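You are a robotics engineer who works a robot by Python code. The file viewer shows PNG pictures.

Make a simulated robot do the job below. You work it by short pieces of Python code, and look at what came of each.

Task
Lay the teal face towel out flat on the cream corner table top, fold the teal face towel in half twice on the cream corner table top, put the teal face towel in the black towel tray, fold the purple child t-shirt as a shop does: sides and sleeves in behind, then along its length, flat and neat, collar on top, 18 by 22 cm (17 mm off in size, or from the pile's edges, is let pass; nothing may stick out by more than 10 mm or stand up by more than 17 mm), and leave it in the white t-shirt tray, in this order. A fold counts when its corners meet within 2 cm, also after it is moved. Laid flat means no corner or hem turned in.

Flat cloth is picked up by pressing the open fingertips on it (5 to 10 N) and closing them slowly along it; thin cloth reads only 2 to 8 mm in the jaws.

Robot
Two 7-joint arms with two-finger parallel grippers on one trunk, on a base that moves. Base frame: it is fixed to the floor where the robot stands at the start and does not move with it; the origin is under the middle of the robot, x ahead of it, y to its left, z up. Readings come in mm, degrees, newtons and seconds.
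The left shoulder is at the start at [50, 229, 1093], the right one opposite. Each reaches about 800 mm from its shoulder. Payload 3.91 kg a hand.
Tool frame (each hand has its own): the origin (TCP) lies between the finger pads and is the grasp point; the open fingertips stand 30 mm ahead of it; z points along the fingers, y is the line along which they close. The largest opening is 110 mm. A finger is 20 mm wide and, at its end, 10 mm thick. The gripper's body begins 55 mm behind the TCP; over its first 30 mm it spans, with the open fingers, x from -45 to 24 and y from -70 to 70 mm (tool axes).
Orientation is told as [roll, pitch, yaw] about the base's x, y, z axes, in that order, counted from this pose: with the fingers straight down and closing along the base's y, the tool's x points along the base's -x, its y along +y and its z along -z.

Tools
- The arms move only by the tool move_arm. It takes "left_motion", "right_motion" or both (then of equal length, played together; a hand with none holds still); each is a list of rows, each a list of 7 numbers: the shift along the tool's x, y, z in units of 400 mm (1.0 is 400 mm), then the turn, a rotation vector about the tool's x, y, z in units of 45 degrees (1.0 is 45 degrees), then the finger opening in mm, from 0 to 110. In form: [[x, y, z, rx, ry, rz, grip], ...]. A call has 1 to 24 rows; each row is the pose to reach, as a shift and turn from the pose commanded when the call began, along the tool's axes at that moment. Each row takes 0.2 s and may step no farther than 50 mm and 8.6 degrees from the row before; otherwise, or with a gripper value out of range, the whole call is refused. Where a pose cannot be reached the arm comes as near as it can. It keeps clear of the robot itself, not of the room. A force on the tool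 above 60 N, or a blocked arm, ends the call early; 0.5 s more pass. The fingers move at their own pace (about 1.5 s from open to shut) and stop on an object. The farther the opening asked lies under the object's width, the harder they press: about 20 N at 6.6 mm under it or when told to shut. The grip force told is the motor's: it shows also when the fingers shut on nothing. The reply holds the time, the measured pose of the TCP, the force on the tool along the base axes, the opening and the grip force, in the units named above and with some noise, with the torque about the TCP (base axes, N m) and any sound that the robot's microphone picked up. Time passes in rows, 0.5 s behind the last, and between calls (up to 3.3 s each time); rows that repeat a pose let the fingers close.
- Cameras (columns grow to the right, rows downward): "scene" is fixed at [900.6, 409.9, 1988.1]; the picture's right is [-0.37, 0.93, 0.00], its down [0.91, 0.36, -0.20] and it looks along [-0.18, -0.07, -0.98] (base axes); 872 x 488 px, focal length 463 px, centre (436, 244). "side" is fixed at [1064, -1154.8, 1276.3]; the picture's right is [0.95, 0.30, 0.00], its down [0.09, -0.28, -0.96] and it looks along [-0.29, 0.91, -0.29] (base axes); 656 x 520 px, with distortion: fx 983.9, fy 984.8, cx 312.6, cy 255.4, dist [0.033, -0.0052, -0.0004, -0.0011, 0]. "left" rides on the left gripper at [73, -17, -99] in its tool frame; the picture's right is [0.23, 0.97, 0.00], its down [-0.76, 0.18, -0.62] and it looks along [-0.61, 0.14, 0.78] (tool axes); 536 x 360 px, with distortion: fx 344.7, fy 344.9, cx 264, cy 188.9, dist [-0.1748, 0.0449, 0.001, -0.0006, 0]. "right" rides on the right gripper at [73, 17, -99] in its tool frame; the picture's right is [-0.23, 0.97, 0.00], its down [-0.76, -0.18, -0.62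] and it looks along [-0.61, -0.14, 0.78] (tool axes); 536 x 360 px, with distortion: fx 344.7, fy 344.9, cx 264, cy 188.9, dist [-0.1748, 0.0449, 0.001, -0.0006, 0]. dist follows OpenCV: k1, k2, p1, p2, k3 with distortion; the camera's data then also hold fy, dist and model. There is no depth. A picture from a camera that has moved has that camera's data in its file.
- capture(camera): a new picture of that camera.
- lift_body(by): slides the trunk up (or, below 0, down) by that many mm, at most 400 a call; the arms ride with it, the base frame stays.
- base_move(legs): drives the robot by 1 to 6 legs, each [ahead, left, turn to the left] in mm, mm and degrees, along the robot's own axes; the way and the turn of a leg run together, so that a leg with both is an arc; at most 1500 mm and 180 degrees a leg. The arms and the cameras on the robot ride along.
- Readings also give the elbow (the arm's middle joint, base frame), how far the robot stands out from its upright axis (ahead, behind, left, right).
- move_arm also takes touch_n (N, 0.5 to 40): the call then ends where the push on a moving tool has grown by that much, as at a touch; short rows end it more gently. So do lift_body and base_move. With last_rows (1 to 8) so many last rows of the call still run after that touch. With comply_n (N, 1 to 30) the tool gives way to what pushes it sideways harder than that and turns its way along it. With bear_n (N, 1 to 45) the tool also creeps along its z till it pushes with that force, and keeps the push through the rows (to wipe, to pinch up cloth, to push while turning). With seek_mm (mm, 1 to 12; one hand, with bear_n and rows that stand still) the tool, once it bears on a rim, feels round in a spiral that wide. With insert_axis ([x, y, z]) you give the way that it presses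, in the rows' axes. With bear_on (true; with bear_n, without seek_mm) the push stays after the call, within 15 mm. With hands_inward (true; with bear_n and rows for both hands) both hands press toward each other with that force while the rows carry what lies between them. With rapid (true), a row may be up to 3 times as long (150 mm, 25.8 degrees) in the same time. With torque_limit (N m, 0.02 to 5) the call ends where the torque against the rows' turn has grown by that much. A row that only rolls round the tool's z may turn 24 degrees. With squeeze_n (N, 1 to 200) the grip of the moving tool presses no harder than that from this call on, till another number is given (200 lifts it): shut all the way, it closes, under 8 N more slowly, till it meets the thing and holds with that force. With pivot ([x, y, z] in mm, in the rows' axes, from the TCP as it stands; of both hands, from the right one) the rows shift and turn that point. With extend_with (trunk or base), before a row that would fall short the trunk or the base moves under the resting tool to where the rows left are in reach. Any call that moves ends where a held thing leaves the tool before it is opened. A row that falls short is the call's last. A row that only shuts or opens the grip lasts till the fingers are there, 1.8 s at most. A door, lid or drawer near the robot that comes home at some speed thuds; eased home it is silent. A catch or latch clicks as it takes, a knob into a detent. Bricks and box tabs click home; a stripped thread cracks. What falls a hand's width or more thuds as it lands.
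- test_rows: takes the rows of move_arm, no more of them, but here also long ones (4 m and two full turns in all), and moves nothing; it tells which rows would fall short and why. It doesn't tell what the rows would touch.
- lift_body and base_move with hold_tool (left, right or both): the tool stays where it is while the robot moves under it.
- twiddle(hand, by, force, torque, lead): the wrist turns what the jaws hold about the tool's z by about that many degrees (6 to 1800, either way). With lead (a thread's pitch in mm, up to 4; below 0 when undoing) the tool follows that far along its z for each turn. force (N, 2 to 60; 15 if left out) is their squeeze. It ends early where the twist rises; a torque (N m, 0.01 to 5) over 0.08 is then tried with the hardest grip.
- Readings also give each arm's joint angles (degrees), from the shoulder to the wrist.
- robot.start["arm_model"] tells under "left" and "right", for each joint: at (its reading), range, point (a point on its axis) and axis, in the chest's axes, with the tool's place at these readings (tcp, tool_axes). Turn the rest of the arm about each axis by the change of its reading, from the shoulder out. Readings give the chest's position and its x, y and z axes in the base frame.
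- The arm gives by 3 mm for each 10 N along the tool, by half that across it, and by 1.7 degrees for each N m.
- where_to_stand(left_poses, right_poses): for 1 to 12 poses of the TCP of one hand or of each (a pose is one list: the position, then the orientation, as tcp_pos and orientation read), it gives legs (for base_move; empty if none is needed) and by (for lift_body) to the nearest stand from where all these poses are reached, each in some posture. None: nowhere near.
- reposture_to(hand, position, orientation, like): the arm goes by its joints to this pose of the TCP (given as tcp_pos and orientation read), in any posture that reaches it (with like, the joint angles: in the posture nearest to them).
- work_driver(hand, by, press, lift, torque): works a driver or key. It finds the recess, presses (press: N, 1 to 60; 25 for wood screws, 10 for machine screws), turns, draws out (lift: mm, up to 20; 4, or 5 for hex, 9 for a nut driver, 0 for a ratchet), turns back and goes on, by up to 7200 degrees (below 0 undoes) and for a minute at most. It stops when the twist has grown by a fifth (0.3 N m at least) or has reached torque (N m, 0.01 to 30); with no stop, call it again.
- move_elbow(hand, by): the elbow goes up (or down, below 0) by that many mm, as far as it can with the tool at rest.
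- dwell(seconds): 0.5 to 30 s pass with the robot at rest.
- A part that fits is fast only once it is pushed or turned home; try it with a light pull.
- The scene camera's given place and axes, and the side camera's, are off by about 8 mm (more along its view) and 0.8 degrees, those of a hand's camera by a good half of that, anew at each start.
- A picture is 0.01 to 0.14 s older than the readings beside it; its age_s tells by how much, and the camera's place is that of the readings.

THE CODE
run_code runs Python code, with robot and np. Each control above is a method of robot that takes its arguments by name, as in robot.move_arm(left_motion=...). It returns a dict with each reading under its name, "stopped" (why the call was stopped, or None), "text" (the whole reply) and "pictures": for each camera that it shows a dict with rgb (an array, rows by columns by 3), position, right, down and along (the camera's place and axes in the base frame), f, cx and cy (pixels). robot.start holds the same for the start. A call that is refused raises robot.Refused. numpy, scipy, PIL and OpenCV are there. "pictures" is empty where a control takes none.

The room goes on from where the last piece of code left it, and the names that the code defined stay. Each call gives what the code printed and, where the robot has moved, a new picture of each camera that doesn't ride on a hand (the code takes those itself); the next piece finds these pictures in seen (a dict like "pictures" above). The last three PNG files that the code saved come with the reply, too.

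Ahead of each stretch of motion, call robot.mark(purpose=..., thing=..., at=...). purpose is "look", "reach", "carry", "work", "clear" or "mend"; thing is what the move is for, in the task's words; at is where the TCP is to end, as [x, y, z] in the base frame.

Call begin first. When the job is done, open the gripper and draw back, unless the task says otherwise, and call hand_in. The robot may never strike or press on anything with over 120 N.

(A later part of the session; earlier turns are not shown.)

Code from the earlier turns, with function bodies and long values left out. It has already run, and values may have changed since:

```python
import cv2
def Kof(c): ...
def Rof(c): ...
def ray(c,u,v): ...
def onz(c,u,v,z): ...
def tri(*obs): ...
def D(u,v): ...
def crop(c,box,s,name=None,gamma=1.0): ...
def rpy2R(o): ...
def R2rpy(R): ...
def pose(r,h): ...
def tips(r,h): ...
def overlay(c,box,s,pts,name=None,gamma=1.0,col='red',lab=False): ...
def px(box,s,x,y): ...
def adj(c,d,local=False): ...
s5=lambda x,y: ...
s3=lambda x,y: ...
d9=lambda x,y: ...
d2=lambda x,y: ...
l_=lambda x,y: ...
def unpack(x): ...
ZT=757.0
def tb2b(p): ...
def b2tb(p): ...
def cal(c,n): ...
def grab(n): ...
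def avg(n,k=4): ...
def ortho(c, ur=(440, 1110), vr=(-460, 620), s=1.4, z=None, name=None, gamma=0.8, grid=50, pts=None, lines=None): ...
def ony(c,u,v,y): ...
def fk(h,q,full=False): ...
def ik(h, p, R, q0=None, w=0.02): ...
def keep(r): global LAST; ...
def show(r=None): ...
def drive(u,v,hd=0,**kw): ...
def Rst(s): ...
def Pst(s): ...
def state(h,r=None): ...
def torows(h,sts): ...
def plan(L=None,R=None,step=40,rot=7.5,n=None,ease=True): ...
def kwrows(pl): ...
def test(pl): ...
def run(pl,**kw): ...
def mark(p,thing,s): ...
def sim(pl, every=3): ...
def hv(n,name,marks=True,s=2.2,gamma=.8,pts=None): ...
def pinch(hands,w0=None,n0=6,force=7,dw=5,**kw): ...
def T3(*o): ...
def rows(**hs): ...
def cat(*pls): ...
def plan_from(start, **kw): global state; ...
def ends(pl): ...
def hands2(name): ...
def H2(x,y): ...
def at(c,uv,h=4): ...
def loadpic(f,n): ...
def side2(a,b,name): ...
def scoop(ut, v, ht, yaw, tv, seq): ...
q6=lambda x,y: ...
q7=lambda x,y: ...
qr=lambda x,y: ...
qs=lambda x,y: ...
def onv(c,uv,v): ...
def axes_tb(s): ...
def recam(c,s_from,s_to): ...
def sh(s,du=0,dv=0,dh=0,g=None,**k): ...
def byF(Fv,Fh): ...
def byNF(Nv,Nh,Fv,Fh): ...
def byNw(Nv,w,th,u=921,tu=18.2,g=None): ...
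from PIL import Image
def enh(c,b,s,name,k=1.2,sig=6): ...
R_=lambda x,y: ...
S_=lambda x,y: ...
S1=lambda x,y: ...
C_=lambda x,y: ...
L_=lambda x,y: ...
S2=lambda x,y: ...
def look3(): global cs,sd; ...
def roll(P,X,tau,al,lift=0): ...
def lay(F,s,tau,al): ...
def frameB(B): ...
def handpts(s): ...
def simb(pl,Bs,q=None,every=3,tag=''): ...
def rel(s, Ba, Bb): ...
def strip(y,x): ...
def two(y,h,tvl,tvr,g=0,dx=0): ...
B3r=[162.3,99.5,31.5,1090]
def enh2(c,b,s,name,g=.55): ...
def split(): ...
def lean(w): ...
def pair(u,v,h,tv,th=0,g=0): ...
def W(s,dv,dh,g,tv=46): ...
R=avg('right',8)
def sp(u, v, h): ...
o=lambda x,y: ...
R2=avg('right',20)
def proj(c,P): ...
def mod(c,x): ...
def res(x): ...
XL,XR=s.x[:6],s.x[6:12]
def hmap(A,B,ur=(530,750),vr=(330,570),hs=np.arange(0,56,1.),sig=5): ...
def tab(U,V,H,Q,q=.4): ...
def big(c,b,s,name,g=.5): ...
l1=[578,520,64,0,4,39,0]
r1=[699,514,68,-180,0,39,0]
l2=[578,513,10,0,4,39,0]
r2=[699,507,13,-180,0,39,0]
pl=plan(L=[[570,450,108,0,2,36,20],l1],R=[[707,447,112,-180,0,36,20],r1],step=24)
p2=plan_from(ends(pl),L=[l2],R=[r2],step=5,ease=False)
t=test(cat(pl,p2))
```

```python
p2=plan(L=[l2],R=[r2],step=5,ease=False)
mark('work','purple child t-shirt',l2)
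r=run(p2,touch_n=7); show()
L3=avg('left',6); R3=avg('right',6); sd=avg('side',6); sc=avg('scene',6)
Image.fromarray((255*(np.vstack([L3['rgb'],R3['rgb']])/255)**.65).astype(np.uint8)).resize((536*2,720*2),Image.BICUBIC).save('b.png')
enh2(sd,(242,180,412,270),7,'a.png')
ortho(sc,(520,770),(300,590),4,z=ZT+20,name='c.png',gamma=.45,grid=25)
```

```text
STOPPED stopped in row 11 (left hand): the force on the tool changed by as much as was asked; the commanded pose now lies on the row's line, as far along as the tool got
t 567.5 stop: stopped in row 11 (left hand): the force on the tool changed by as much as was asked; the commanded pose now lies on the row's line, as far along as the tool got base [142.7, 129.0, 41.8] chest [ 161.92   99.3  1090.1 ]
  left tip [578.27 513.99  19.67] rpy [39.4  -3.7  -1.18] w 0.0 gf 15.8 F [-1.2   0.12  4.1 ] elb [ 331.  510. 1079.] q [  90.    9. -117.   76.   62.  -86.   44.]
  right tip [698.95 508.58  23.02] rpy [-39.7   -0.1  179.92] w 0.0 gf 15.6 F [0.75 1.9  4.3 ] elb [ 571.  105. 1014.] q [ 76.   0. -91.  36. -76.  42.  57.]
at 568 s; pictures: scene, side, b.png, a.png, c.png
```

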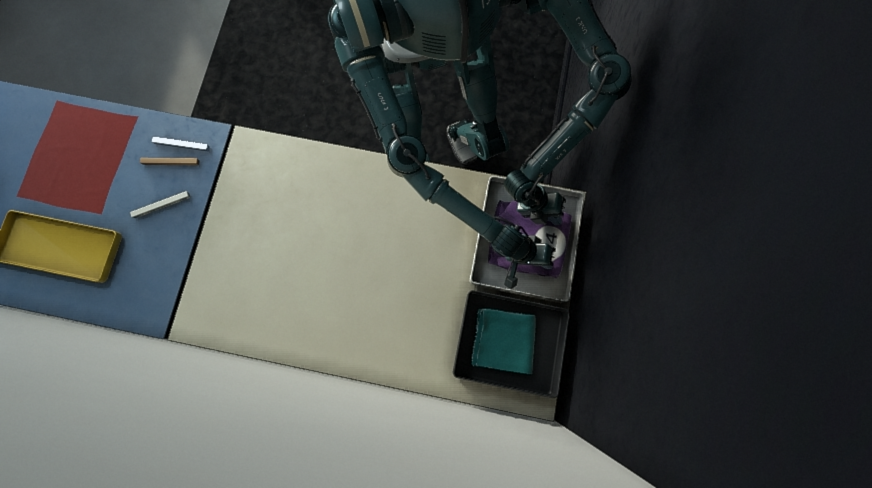

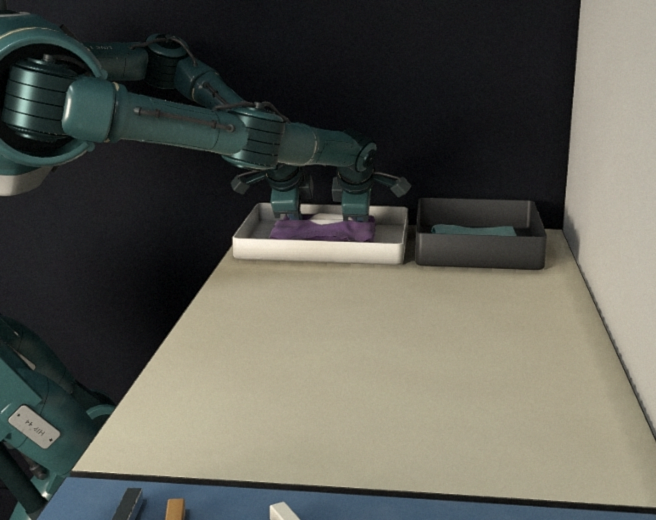

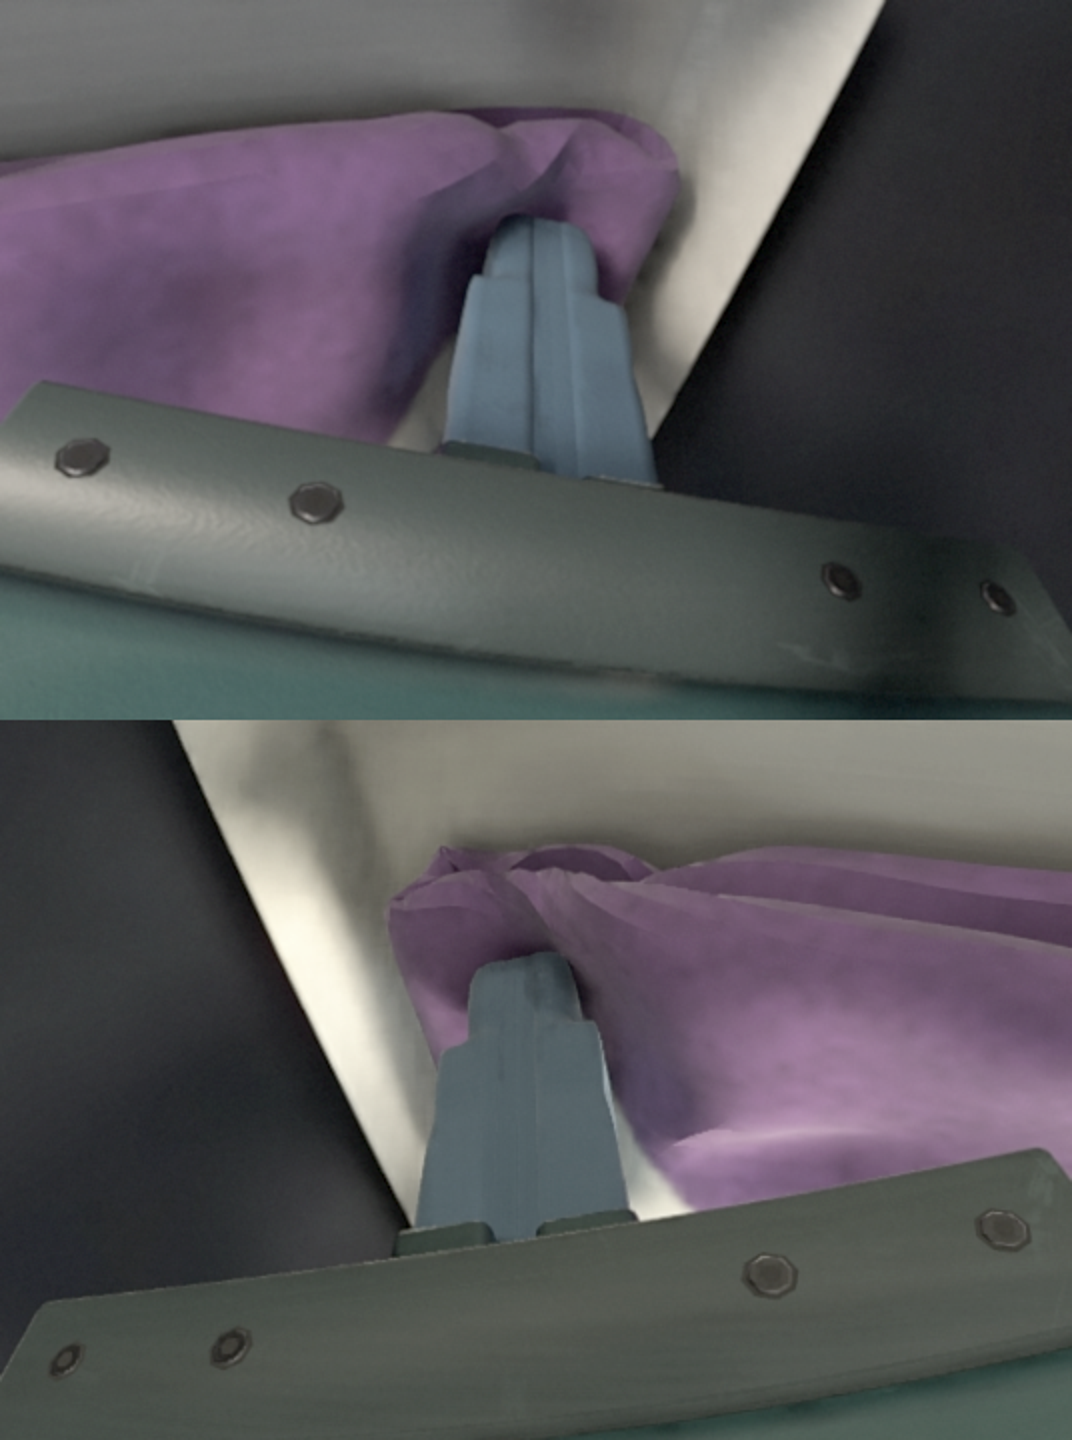

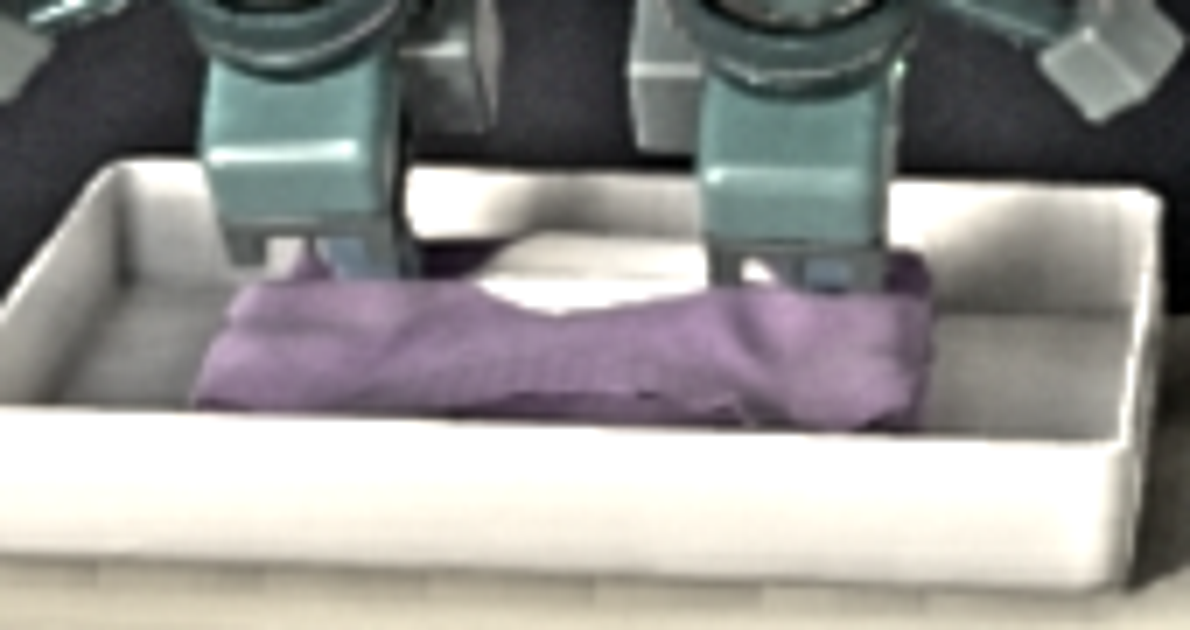

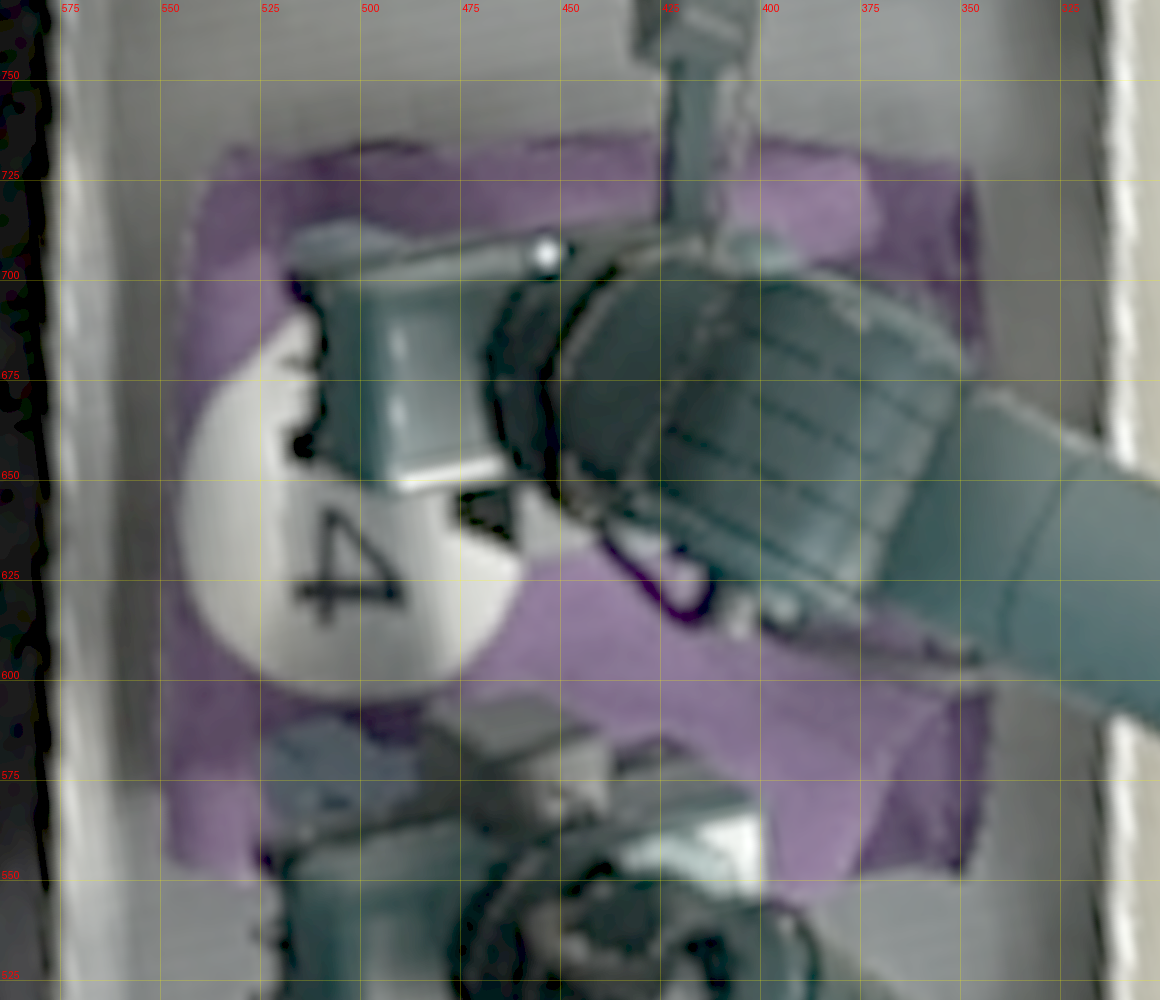

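```python
l3=[578,500,70,0,4,39,0]; r3=[699,494,73,-180,0,39,0]
pl=plan(L=[l3],R=[r3],step=12)
mark('clear','purple child t-shirt',l3)
r=run(pl); show()
L3=avg('left',12); R3=avg('right',12); sd=avg('side',8); sc=avg('scene',6)
Image.fromarray((255*(np.vstack([L3['rgb'],R3['rgb']])/255)**.65).astype(np.uint8)).resize((536*2,720*2),Image.BICUBIC).save('b.png')
enh2(sd,(242,180,412,270),7,'a.png')
ortho(sc,(520,770),(300,590),4,z=ZT+20,name='c.png',gamma=.45,grid=25)
```

```text
t 569.3 stop: None base [142.7, 129.0, 41.8] chest [ 162.38   99.62 1090.2 ]
  left tip [577.55 500.04  68.67] rpy [38.5  -3.7  -1.18] w 0.0 gf 15.0 F [-0.95 -0.74  0.1 ] elb [ 327.  515. 1105.] q [  94.   10. -113.   81.   66.  -91.   43.]
  right tip [699.08 493.33  71.29] rpy [-38.7    0.1  179.92] w 0.0 gf 15.7 F [1.09 1.53 0.7 ] elb [ 595.   77. 1045.] q [ 82.   7. -93.  48. -79.  45.  67.]
at 569 s; pictures: scene, side, b.png, a.png, c.png
```

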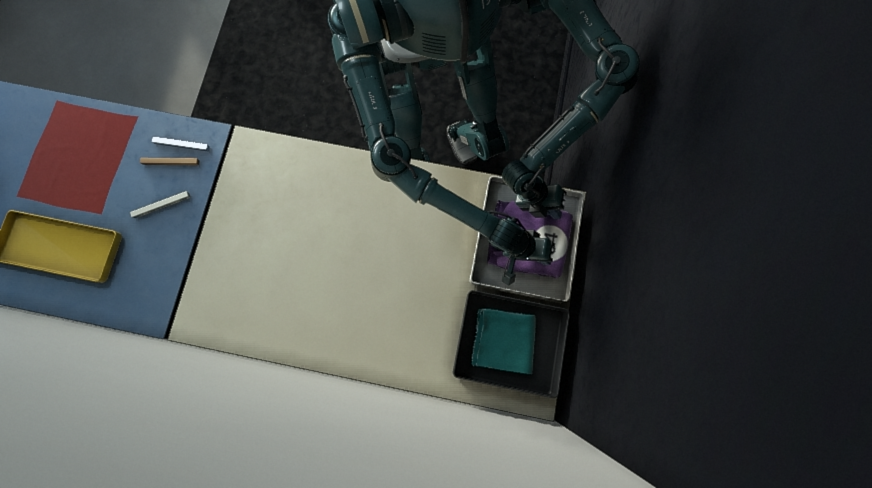

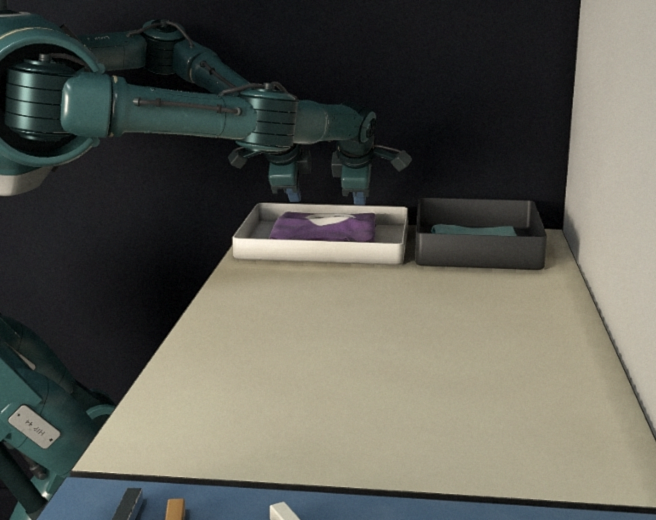

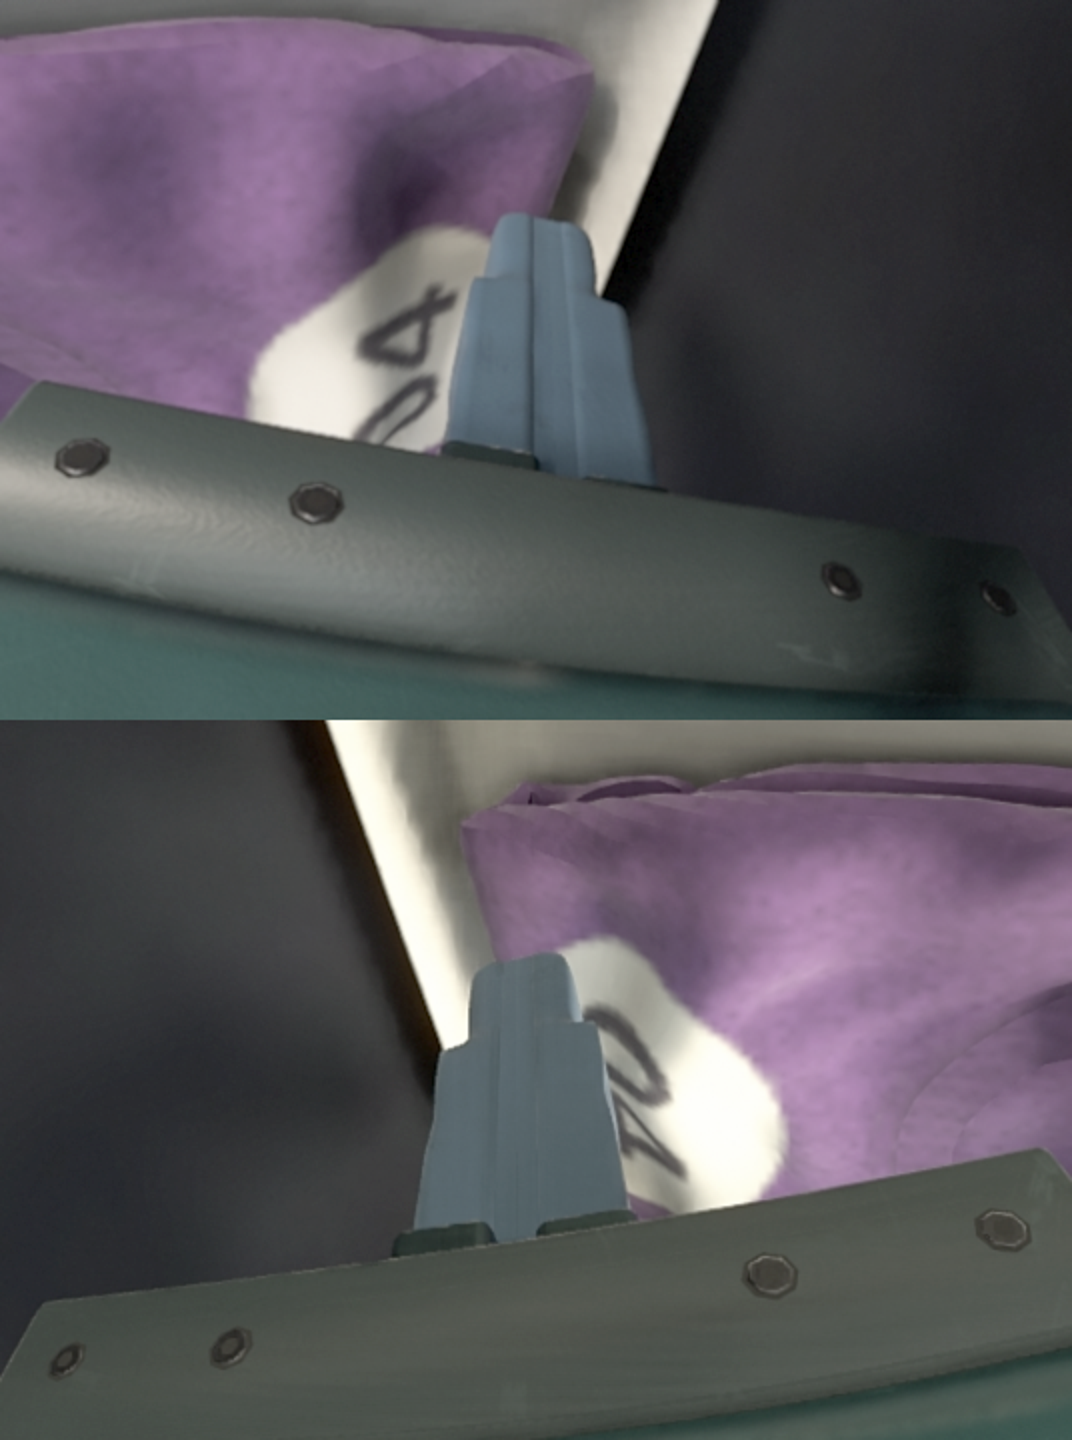

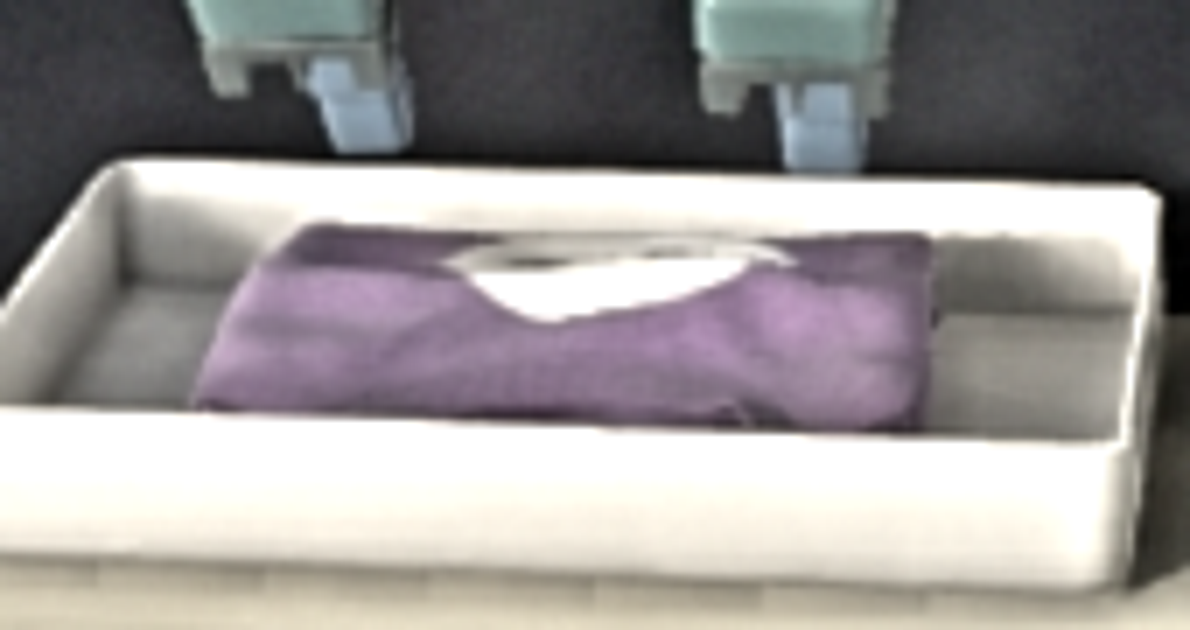

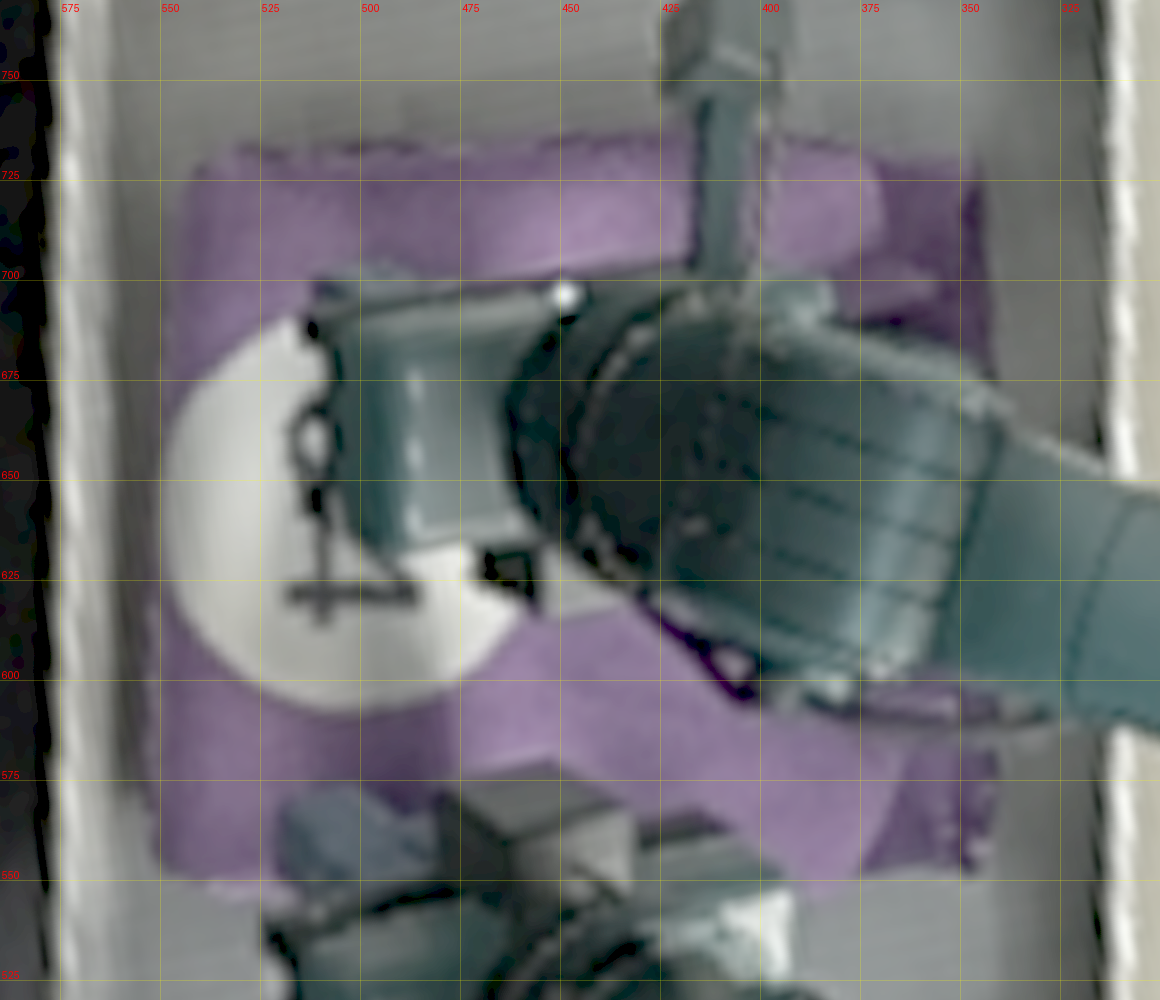

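```python
La=mod(L3,XL); Ra=mod(R3,XR)
a=ortho(La,(520,770),(300,590),3,z=ZT+25,gamma=.5,grid=25); b=ortho(Ra,(520,770),(300,590),3,z=ZT+25,gamma=.5,grid=25)
Image.fromarray(np.hstack([np.array(a),np.array(b)])).save('c.png')
print(b2tb(La['position'])-[0,0,ZT],b2tb(Ra['position'])-[0,0,ZT])
bS=(242,180,412,270)
for nm,p,v in [('foldL',(310,226),548),('fold mid',(600,235),545),('foldR',(920,234),540),('ridge L',(290,268),472),('ridge R',(800,270),470),('print near',(545,320),456)]:
    print(nm,onv(sd,px(bS,7,*p),v).round(0))
```

```text
[498.66 409.66 155.1 ] [773.4  401.64 157.63]
foldL [552. 548.  28.]
fold mid [635. 545.  29.]
foldR [725. 540.  33.]
ridge L [558. 472.  36.]
ridge R [698. 470.  40.]
print near [630. 456.  28.]
at 569 s; pictures: c.png
```

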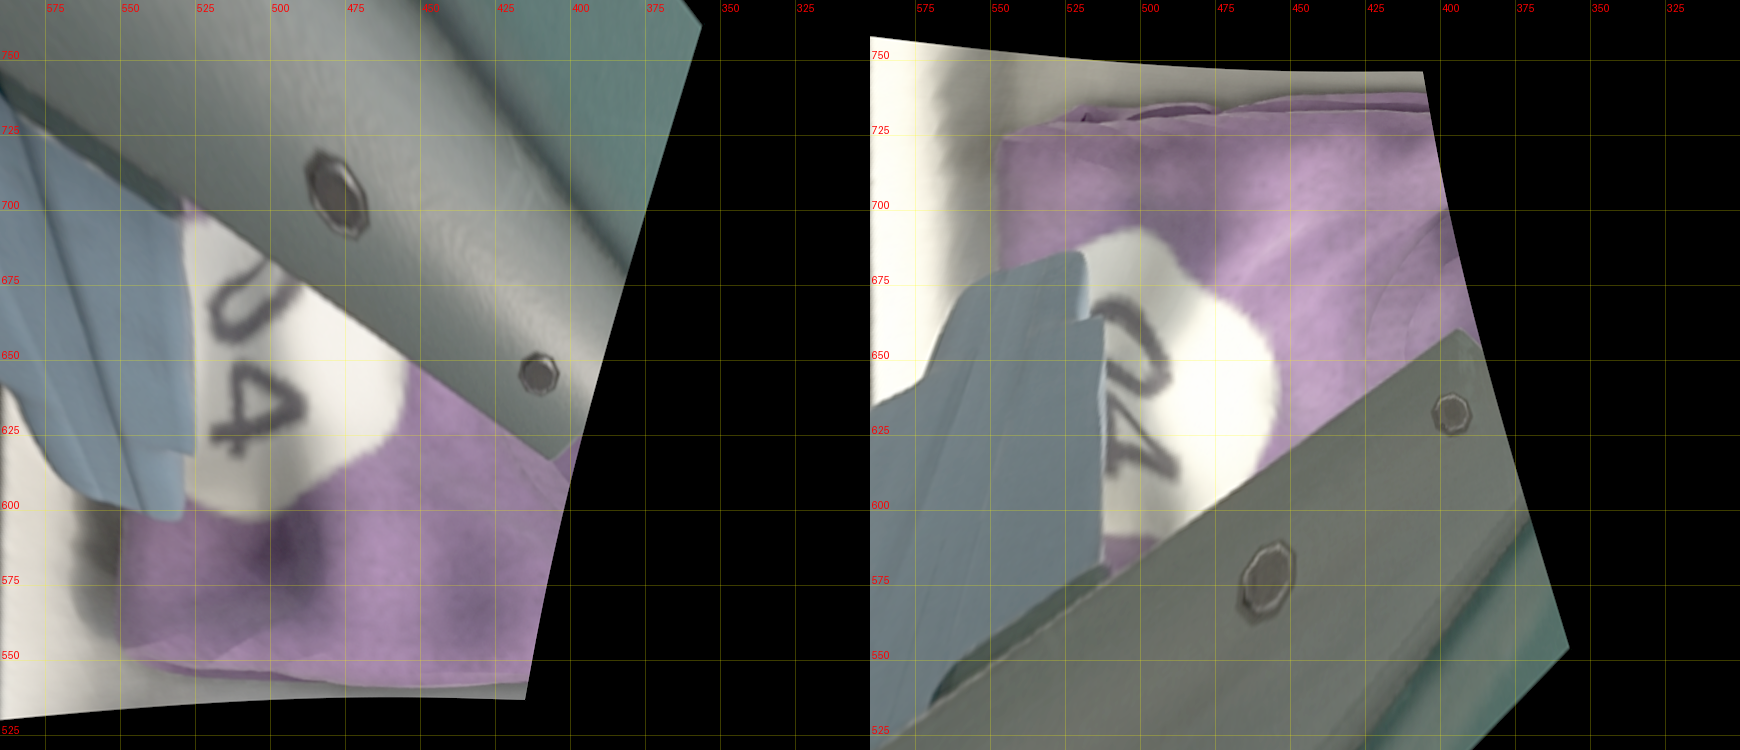

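```python
def pat(ul,vl,ur,vr,drag=8,h0=50,tv=39,tul=4,n=7,via=None):
    a=[[ul,vl+drag,h0,0,tul,tv,0],[ur,vr+drag,h0+3,-180,0,tv,0]]
    k=(h0-10)/(h0-20)
    b=[[ul,vl+drag-drag*k,10,0,tul,tv,0],[ur,vr+drag-drag*k,13,-180,0,tv,0]]
    pl=plan(L=([via[0]] if via else [])+[a[0]],R=([via[1]] if via else [])+[a[1]],step=14)
    p2=plan_from(ends(pl),L=[b[0]],R=[b[1]],step=5,ease=False)
    t=test(cat(pl,p2)); simb(cat(pl,p2),B3r,None,every=0)
    assert 'every row' in t['text'],t['text']
    mark('work','purple child t-shirt',[ul,vl,20,0,tul,tv,0])
    run(pl); r=run(plan(L=[b[0]],R=[b[1]],step=5,ease=False),touch_n=n); show()
pat(575,468,702,468,drag=9,h0=52)
l3=[575,448,62,0,4,39,0]; r3=[702,448,65,-180,0,39,0]
r=run(plan(L=[l3],R=[r3],step=12)); show()
def look(k=8):
    global L3,R3,sd,sc
    L3=avg('left',k); R3=avg('right',k); sd=avg('side',k); sc=avg('scene',6)
    Image.fromarray((255*(np.vstack([L3['rgb'],R3['rgb']])/255)**.65).astype(np.uint8)).resize((536*2,720*2),Image.BICUBIC).save('b.png')
    enh2(sd,(242,180,412,270),7,'a.png')
    ortho(sc,(520,770),(300,590),4,z=ZT+20,name='c.png',gamma=.45,grid=25)
look()
```

```text
13 rows; every row is in reach
 min gap 26, left elbow v max 513, err 0
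STOPPED stopped in row 9 (left hand): the force on the tool changed by as much as was asked; the commanded pose now lies on the row's line, as far along as the tool got
t 572.9 stop: stopped in row 9 (left hand): the force on the tool changed by as much as was asked; the commanded pose now lies on the row's line, as far along as the tool got base [142.7, 129.0, 41.8] chest [ 161.86   99.51 1091.9 ]
  left tip [575.99 466.68  19.67] rpy [39.7  -4.   -1.18] w 0.0 gf 15.2 F [-1.24  0.43  3.4 ] elb [ 345.  490. 1075.] q [  88.    5. -116.   78.   62.  -90.   49.]
  right tip [701.68 467.71  22.72] rpy [-39.4   -0.2  179.92] w 0.0 gf 15.4 F [0.69 2.11 3.4 ] elb [ 601.   53. 1019.] q [ 77.  11. -94.  52. -80.  40.  64.]
t 574.3 stop: None base [142.7, 129.0, 41.8] chest [ 162.21   99.75 1092.  ]
  left tip [574.31 448.83  60.33] rpy [38.4  -3.3  -1.18] w 0.0 gf 15.9 F [-0.88 -0.35  0.1 ] elb [ 344.  491. 1096.] q [  92.    5. -112.   82.   66.  -94.   48.]
  right tip [702.28 447.79  63.45] rpy [ -38.9    -0.1  -179.98] w 0.0 gf 15.5 F [1.01 1.65 0.5 ] elb [ 617.   26. 1046.] q [ 82.  17. -95.  62. -82.  42.  71.]
at 574 s; pictures: scene, side, b.png, a.png, c.png
```

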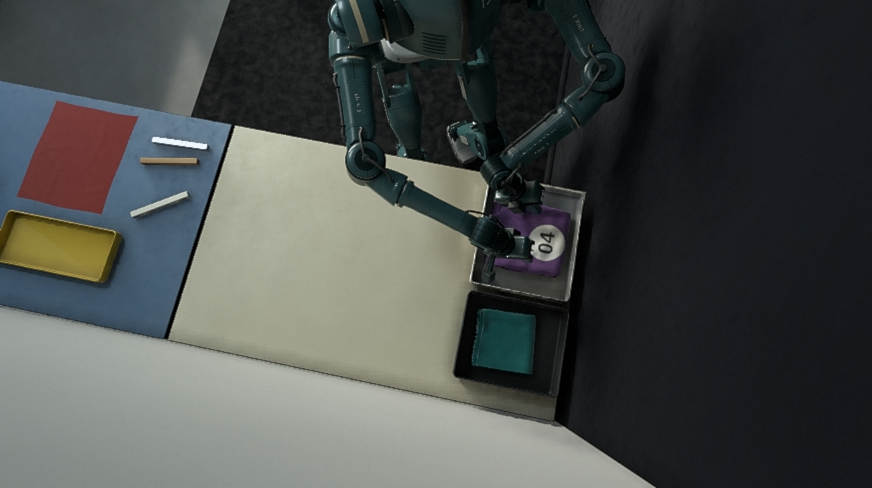

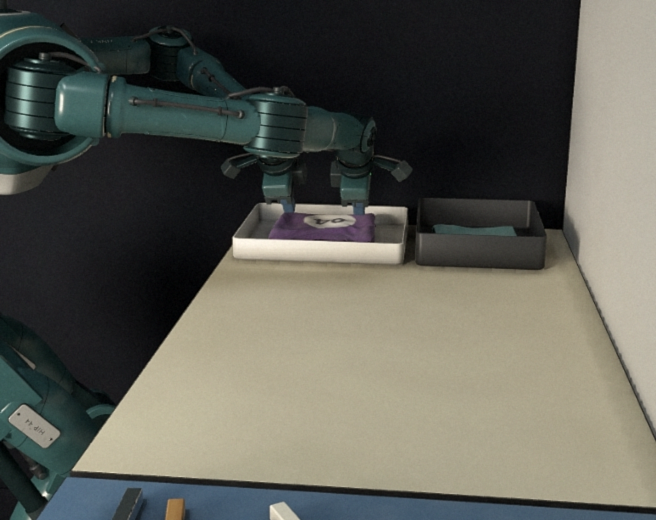

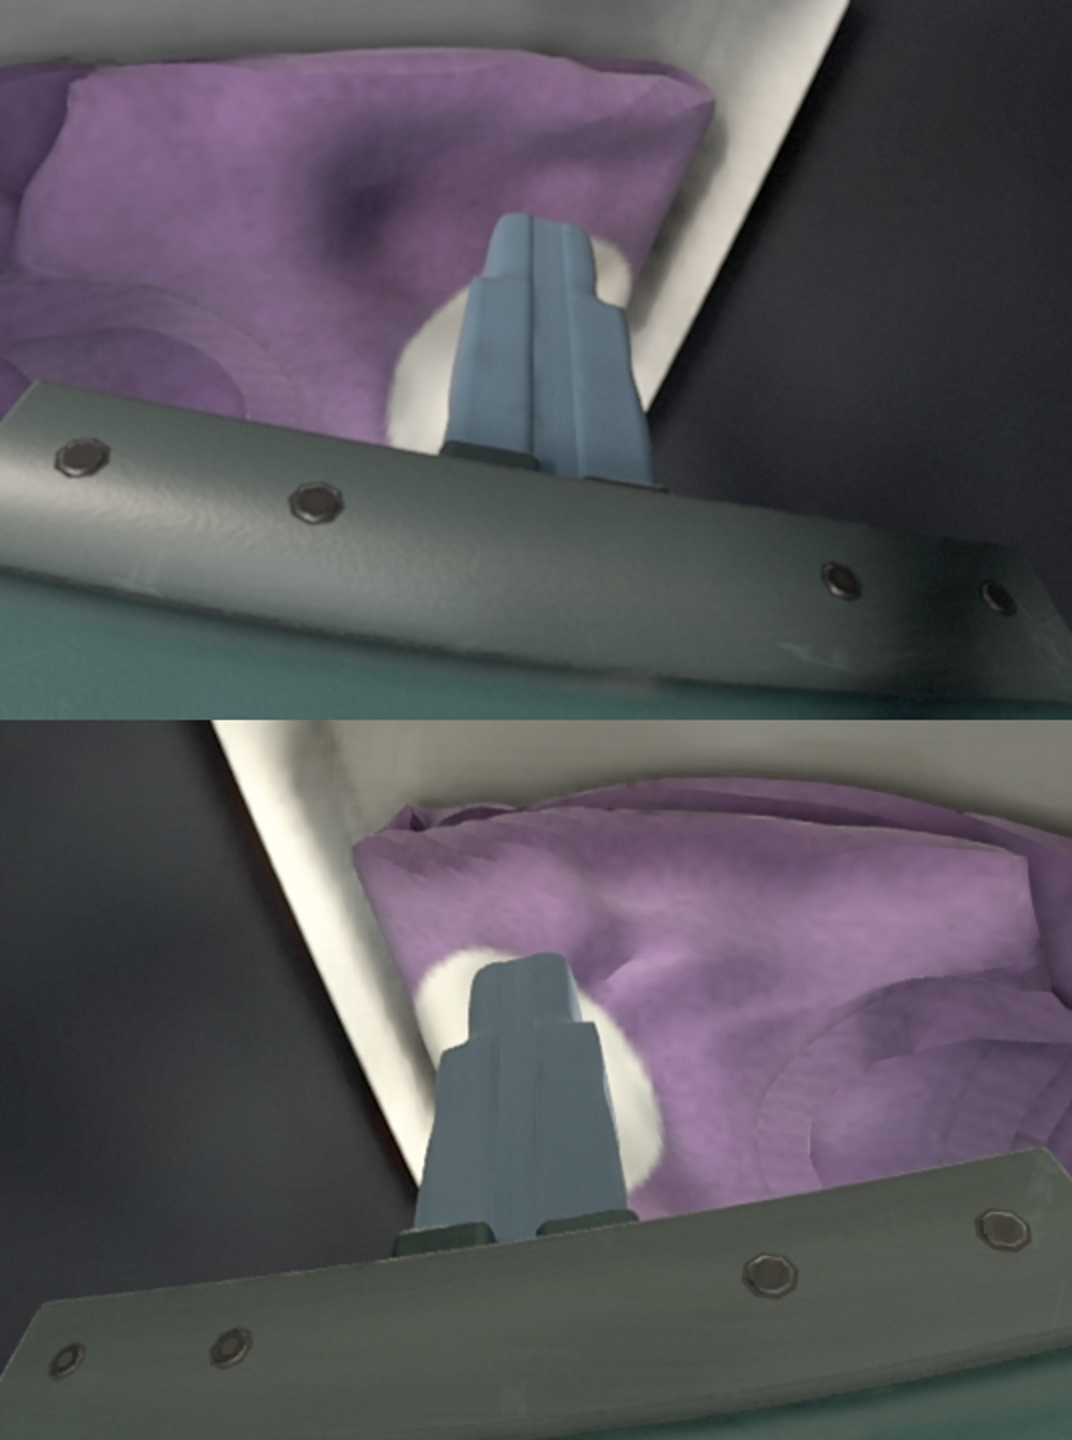

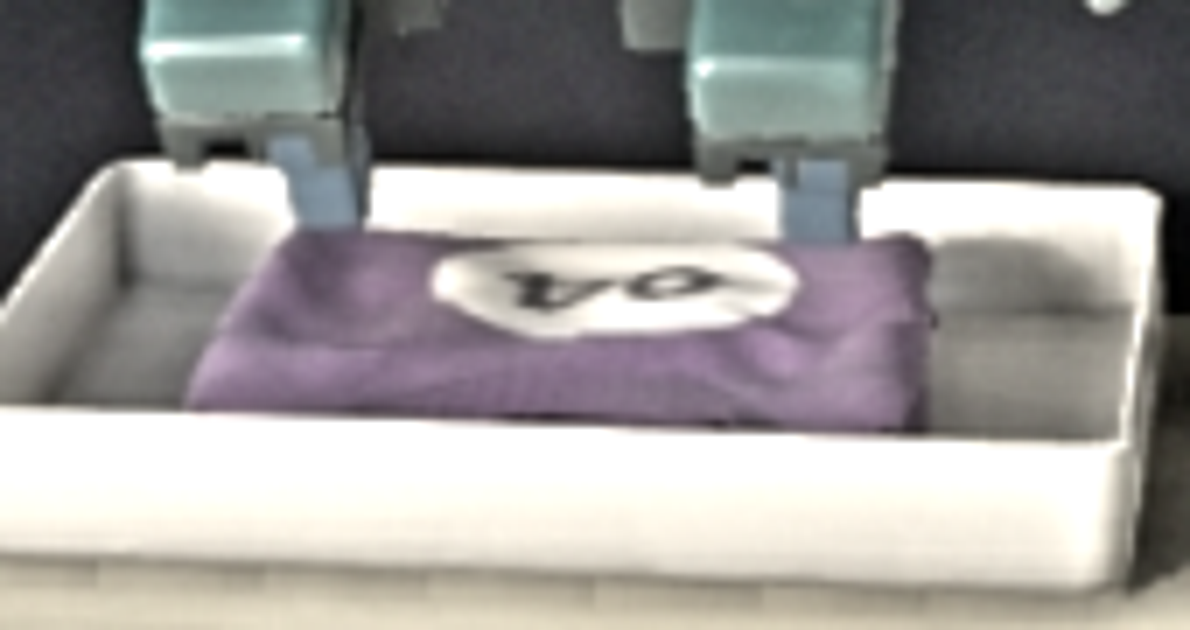

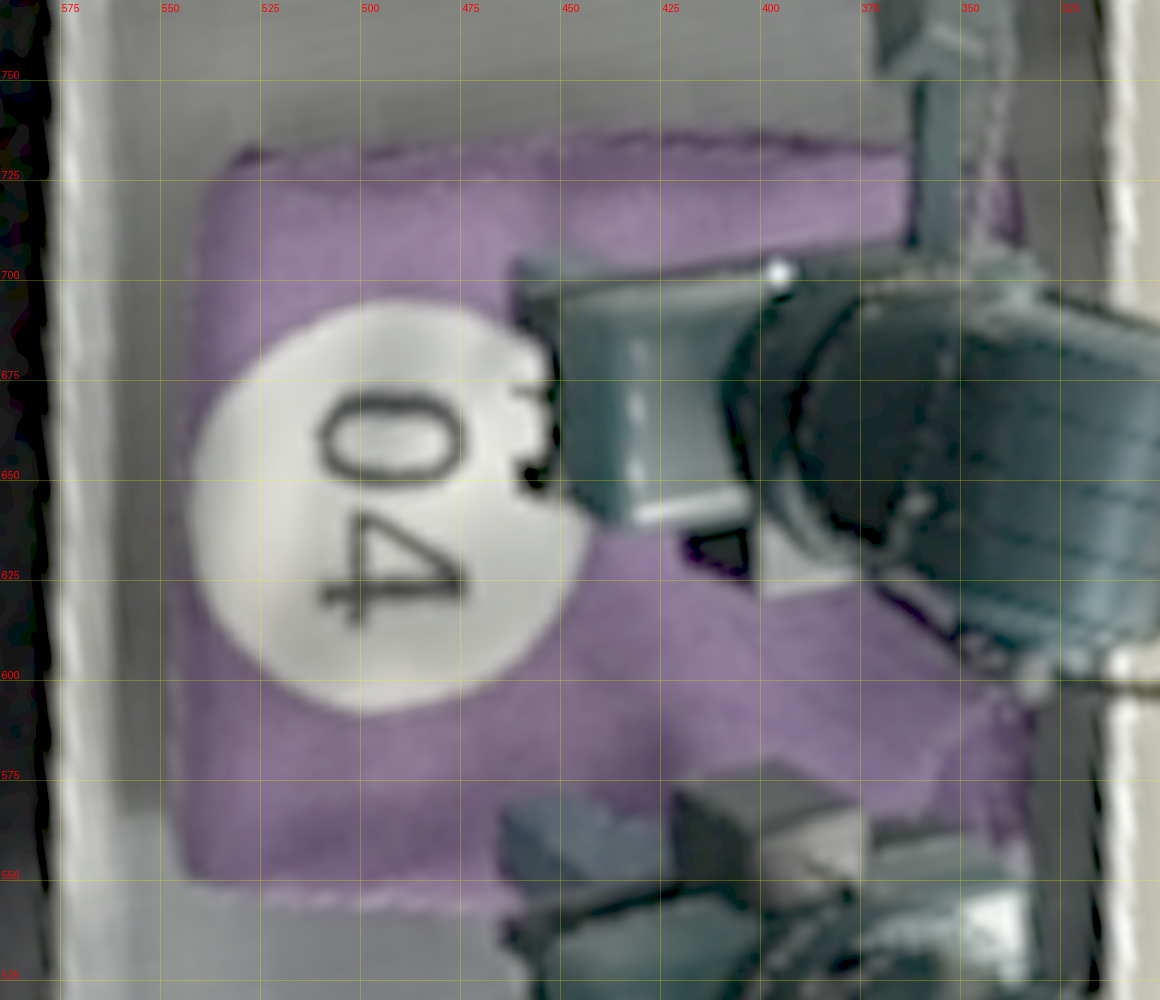

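```python
l3=[572,402,66,0,0,20,0]; r3=[708,402,69,-180,0,20,0]
pl=plan(L=[l3],R=[r3],step=16)
t=test(pl); simb(pl,B3r,None,every=0); assert 'every row' in t['text']
mark('reach','purple child t-shirt',l3)
r=run(pl); show(); look(12)
La=mod(L3,XL); Ra=mod(R3,XR)
a=ortho(La,(520,770),(300,590),3,z=ZT+20,gamma=.5,grid=25); b=ortho(Ra,(520,770),(300,590),3,z=ZT+20,gamma=.5,grid=25)
Image.fromarray(np.hstack([np.array(a),np.array(b)])).save('c.png')
```

```text
4 rows; every row is in reach
 min gap 31, left elbow v max 504, err 0
t 576.2 stop: None base [142.7, 129.0, 41.8] chest [ 162.21   99.75 1092.  ]
  left tip [571.9  402.99  65.15] rpy [20.2   0.1   0.02] w 0.0 gf 15.5 F [-0.86 -0.25  0.2 ] elb [ 337.  502. 1093.] q [  91.    8. -103.   80.   78.  -91.   42.]
  right tip [708.31 401.74  69.81] rpy [ -20.      0.   -179.88] w 0.0 gf 15.5 F [0.39 1.05 0.5 ] elb [ 614.   45. 1081.] q [  89.   14. -100.   58.  -80.   61.   73.]
at 576 s; pictures: scene, side, b.png, a.png, c.png
```

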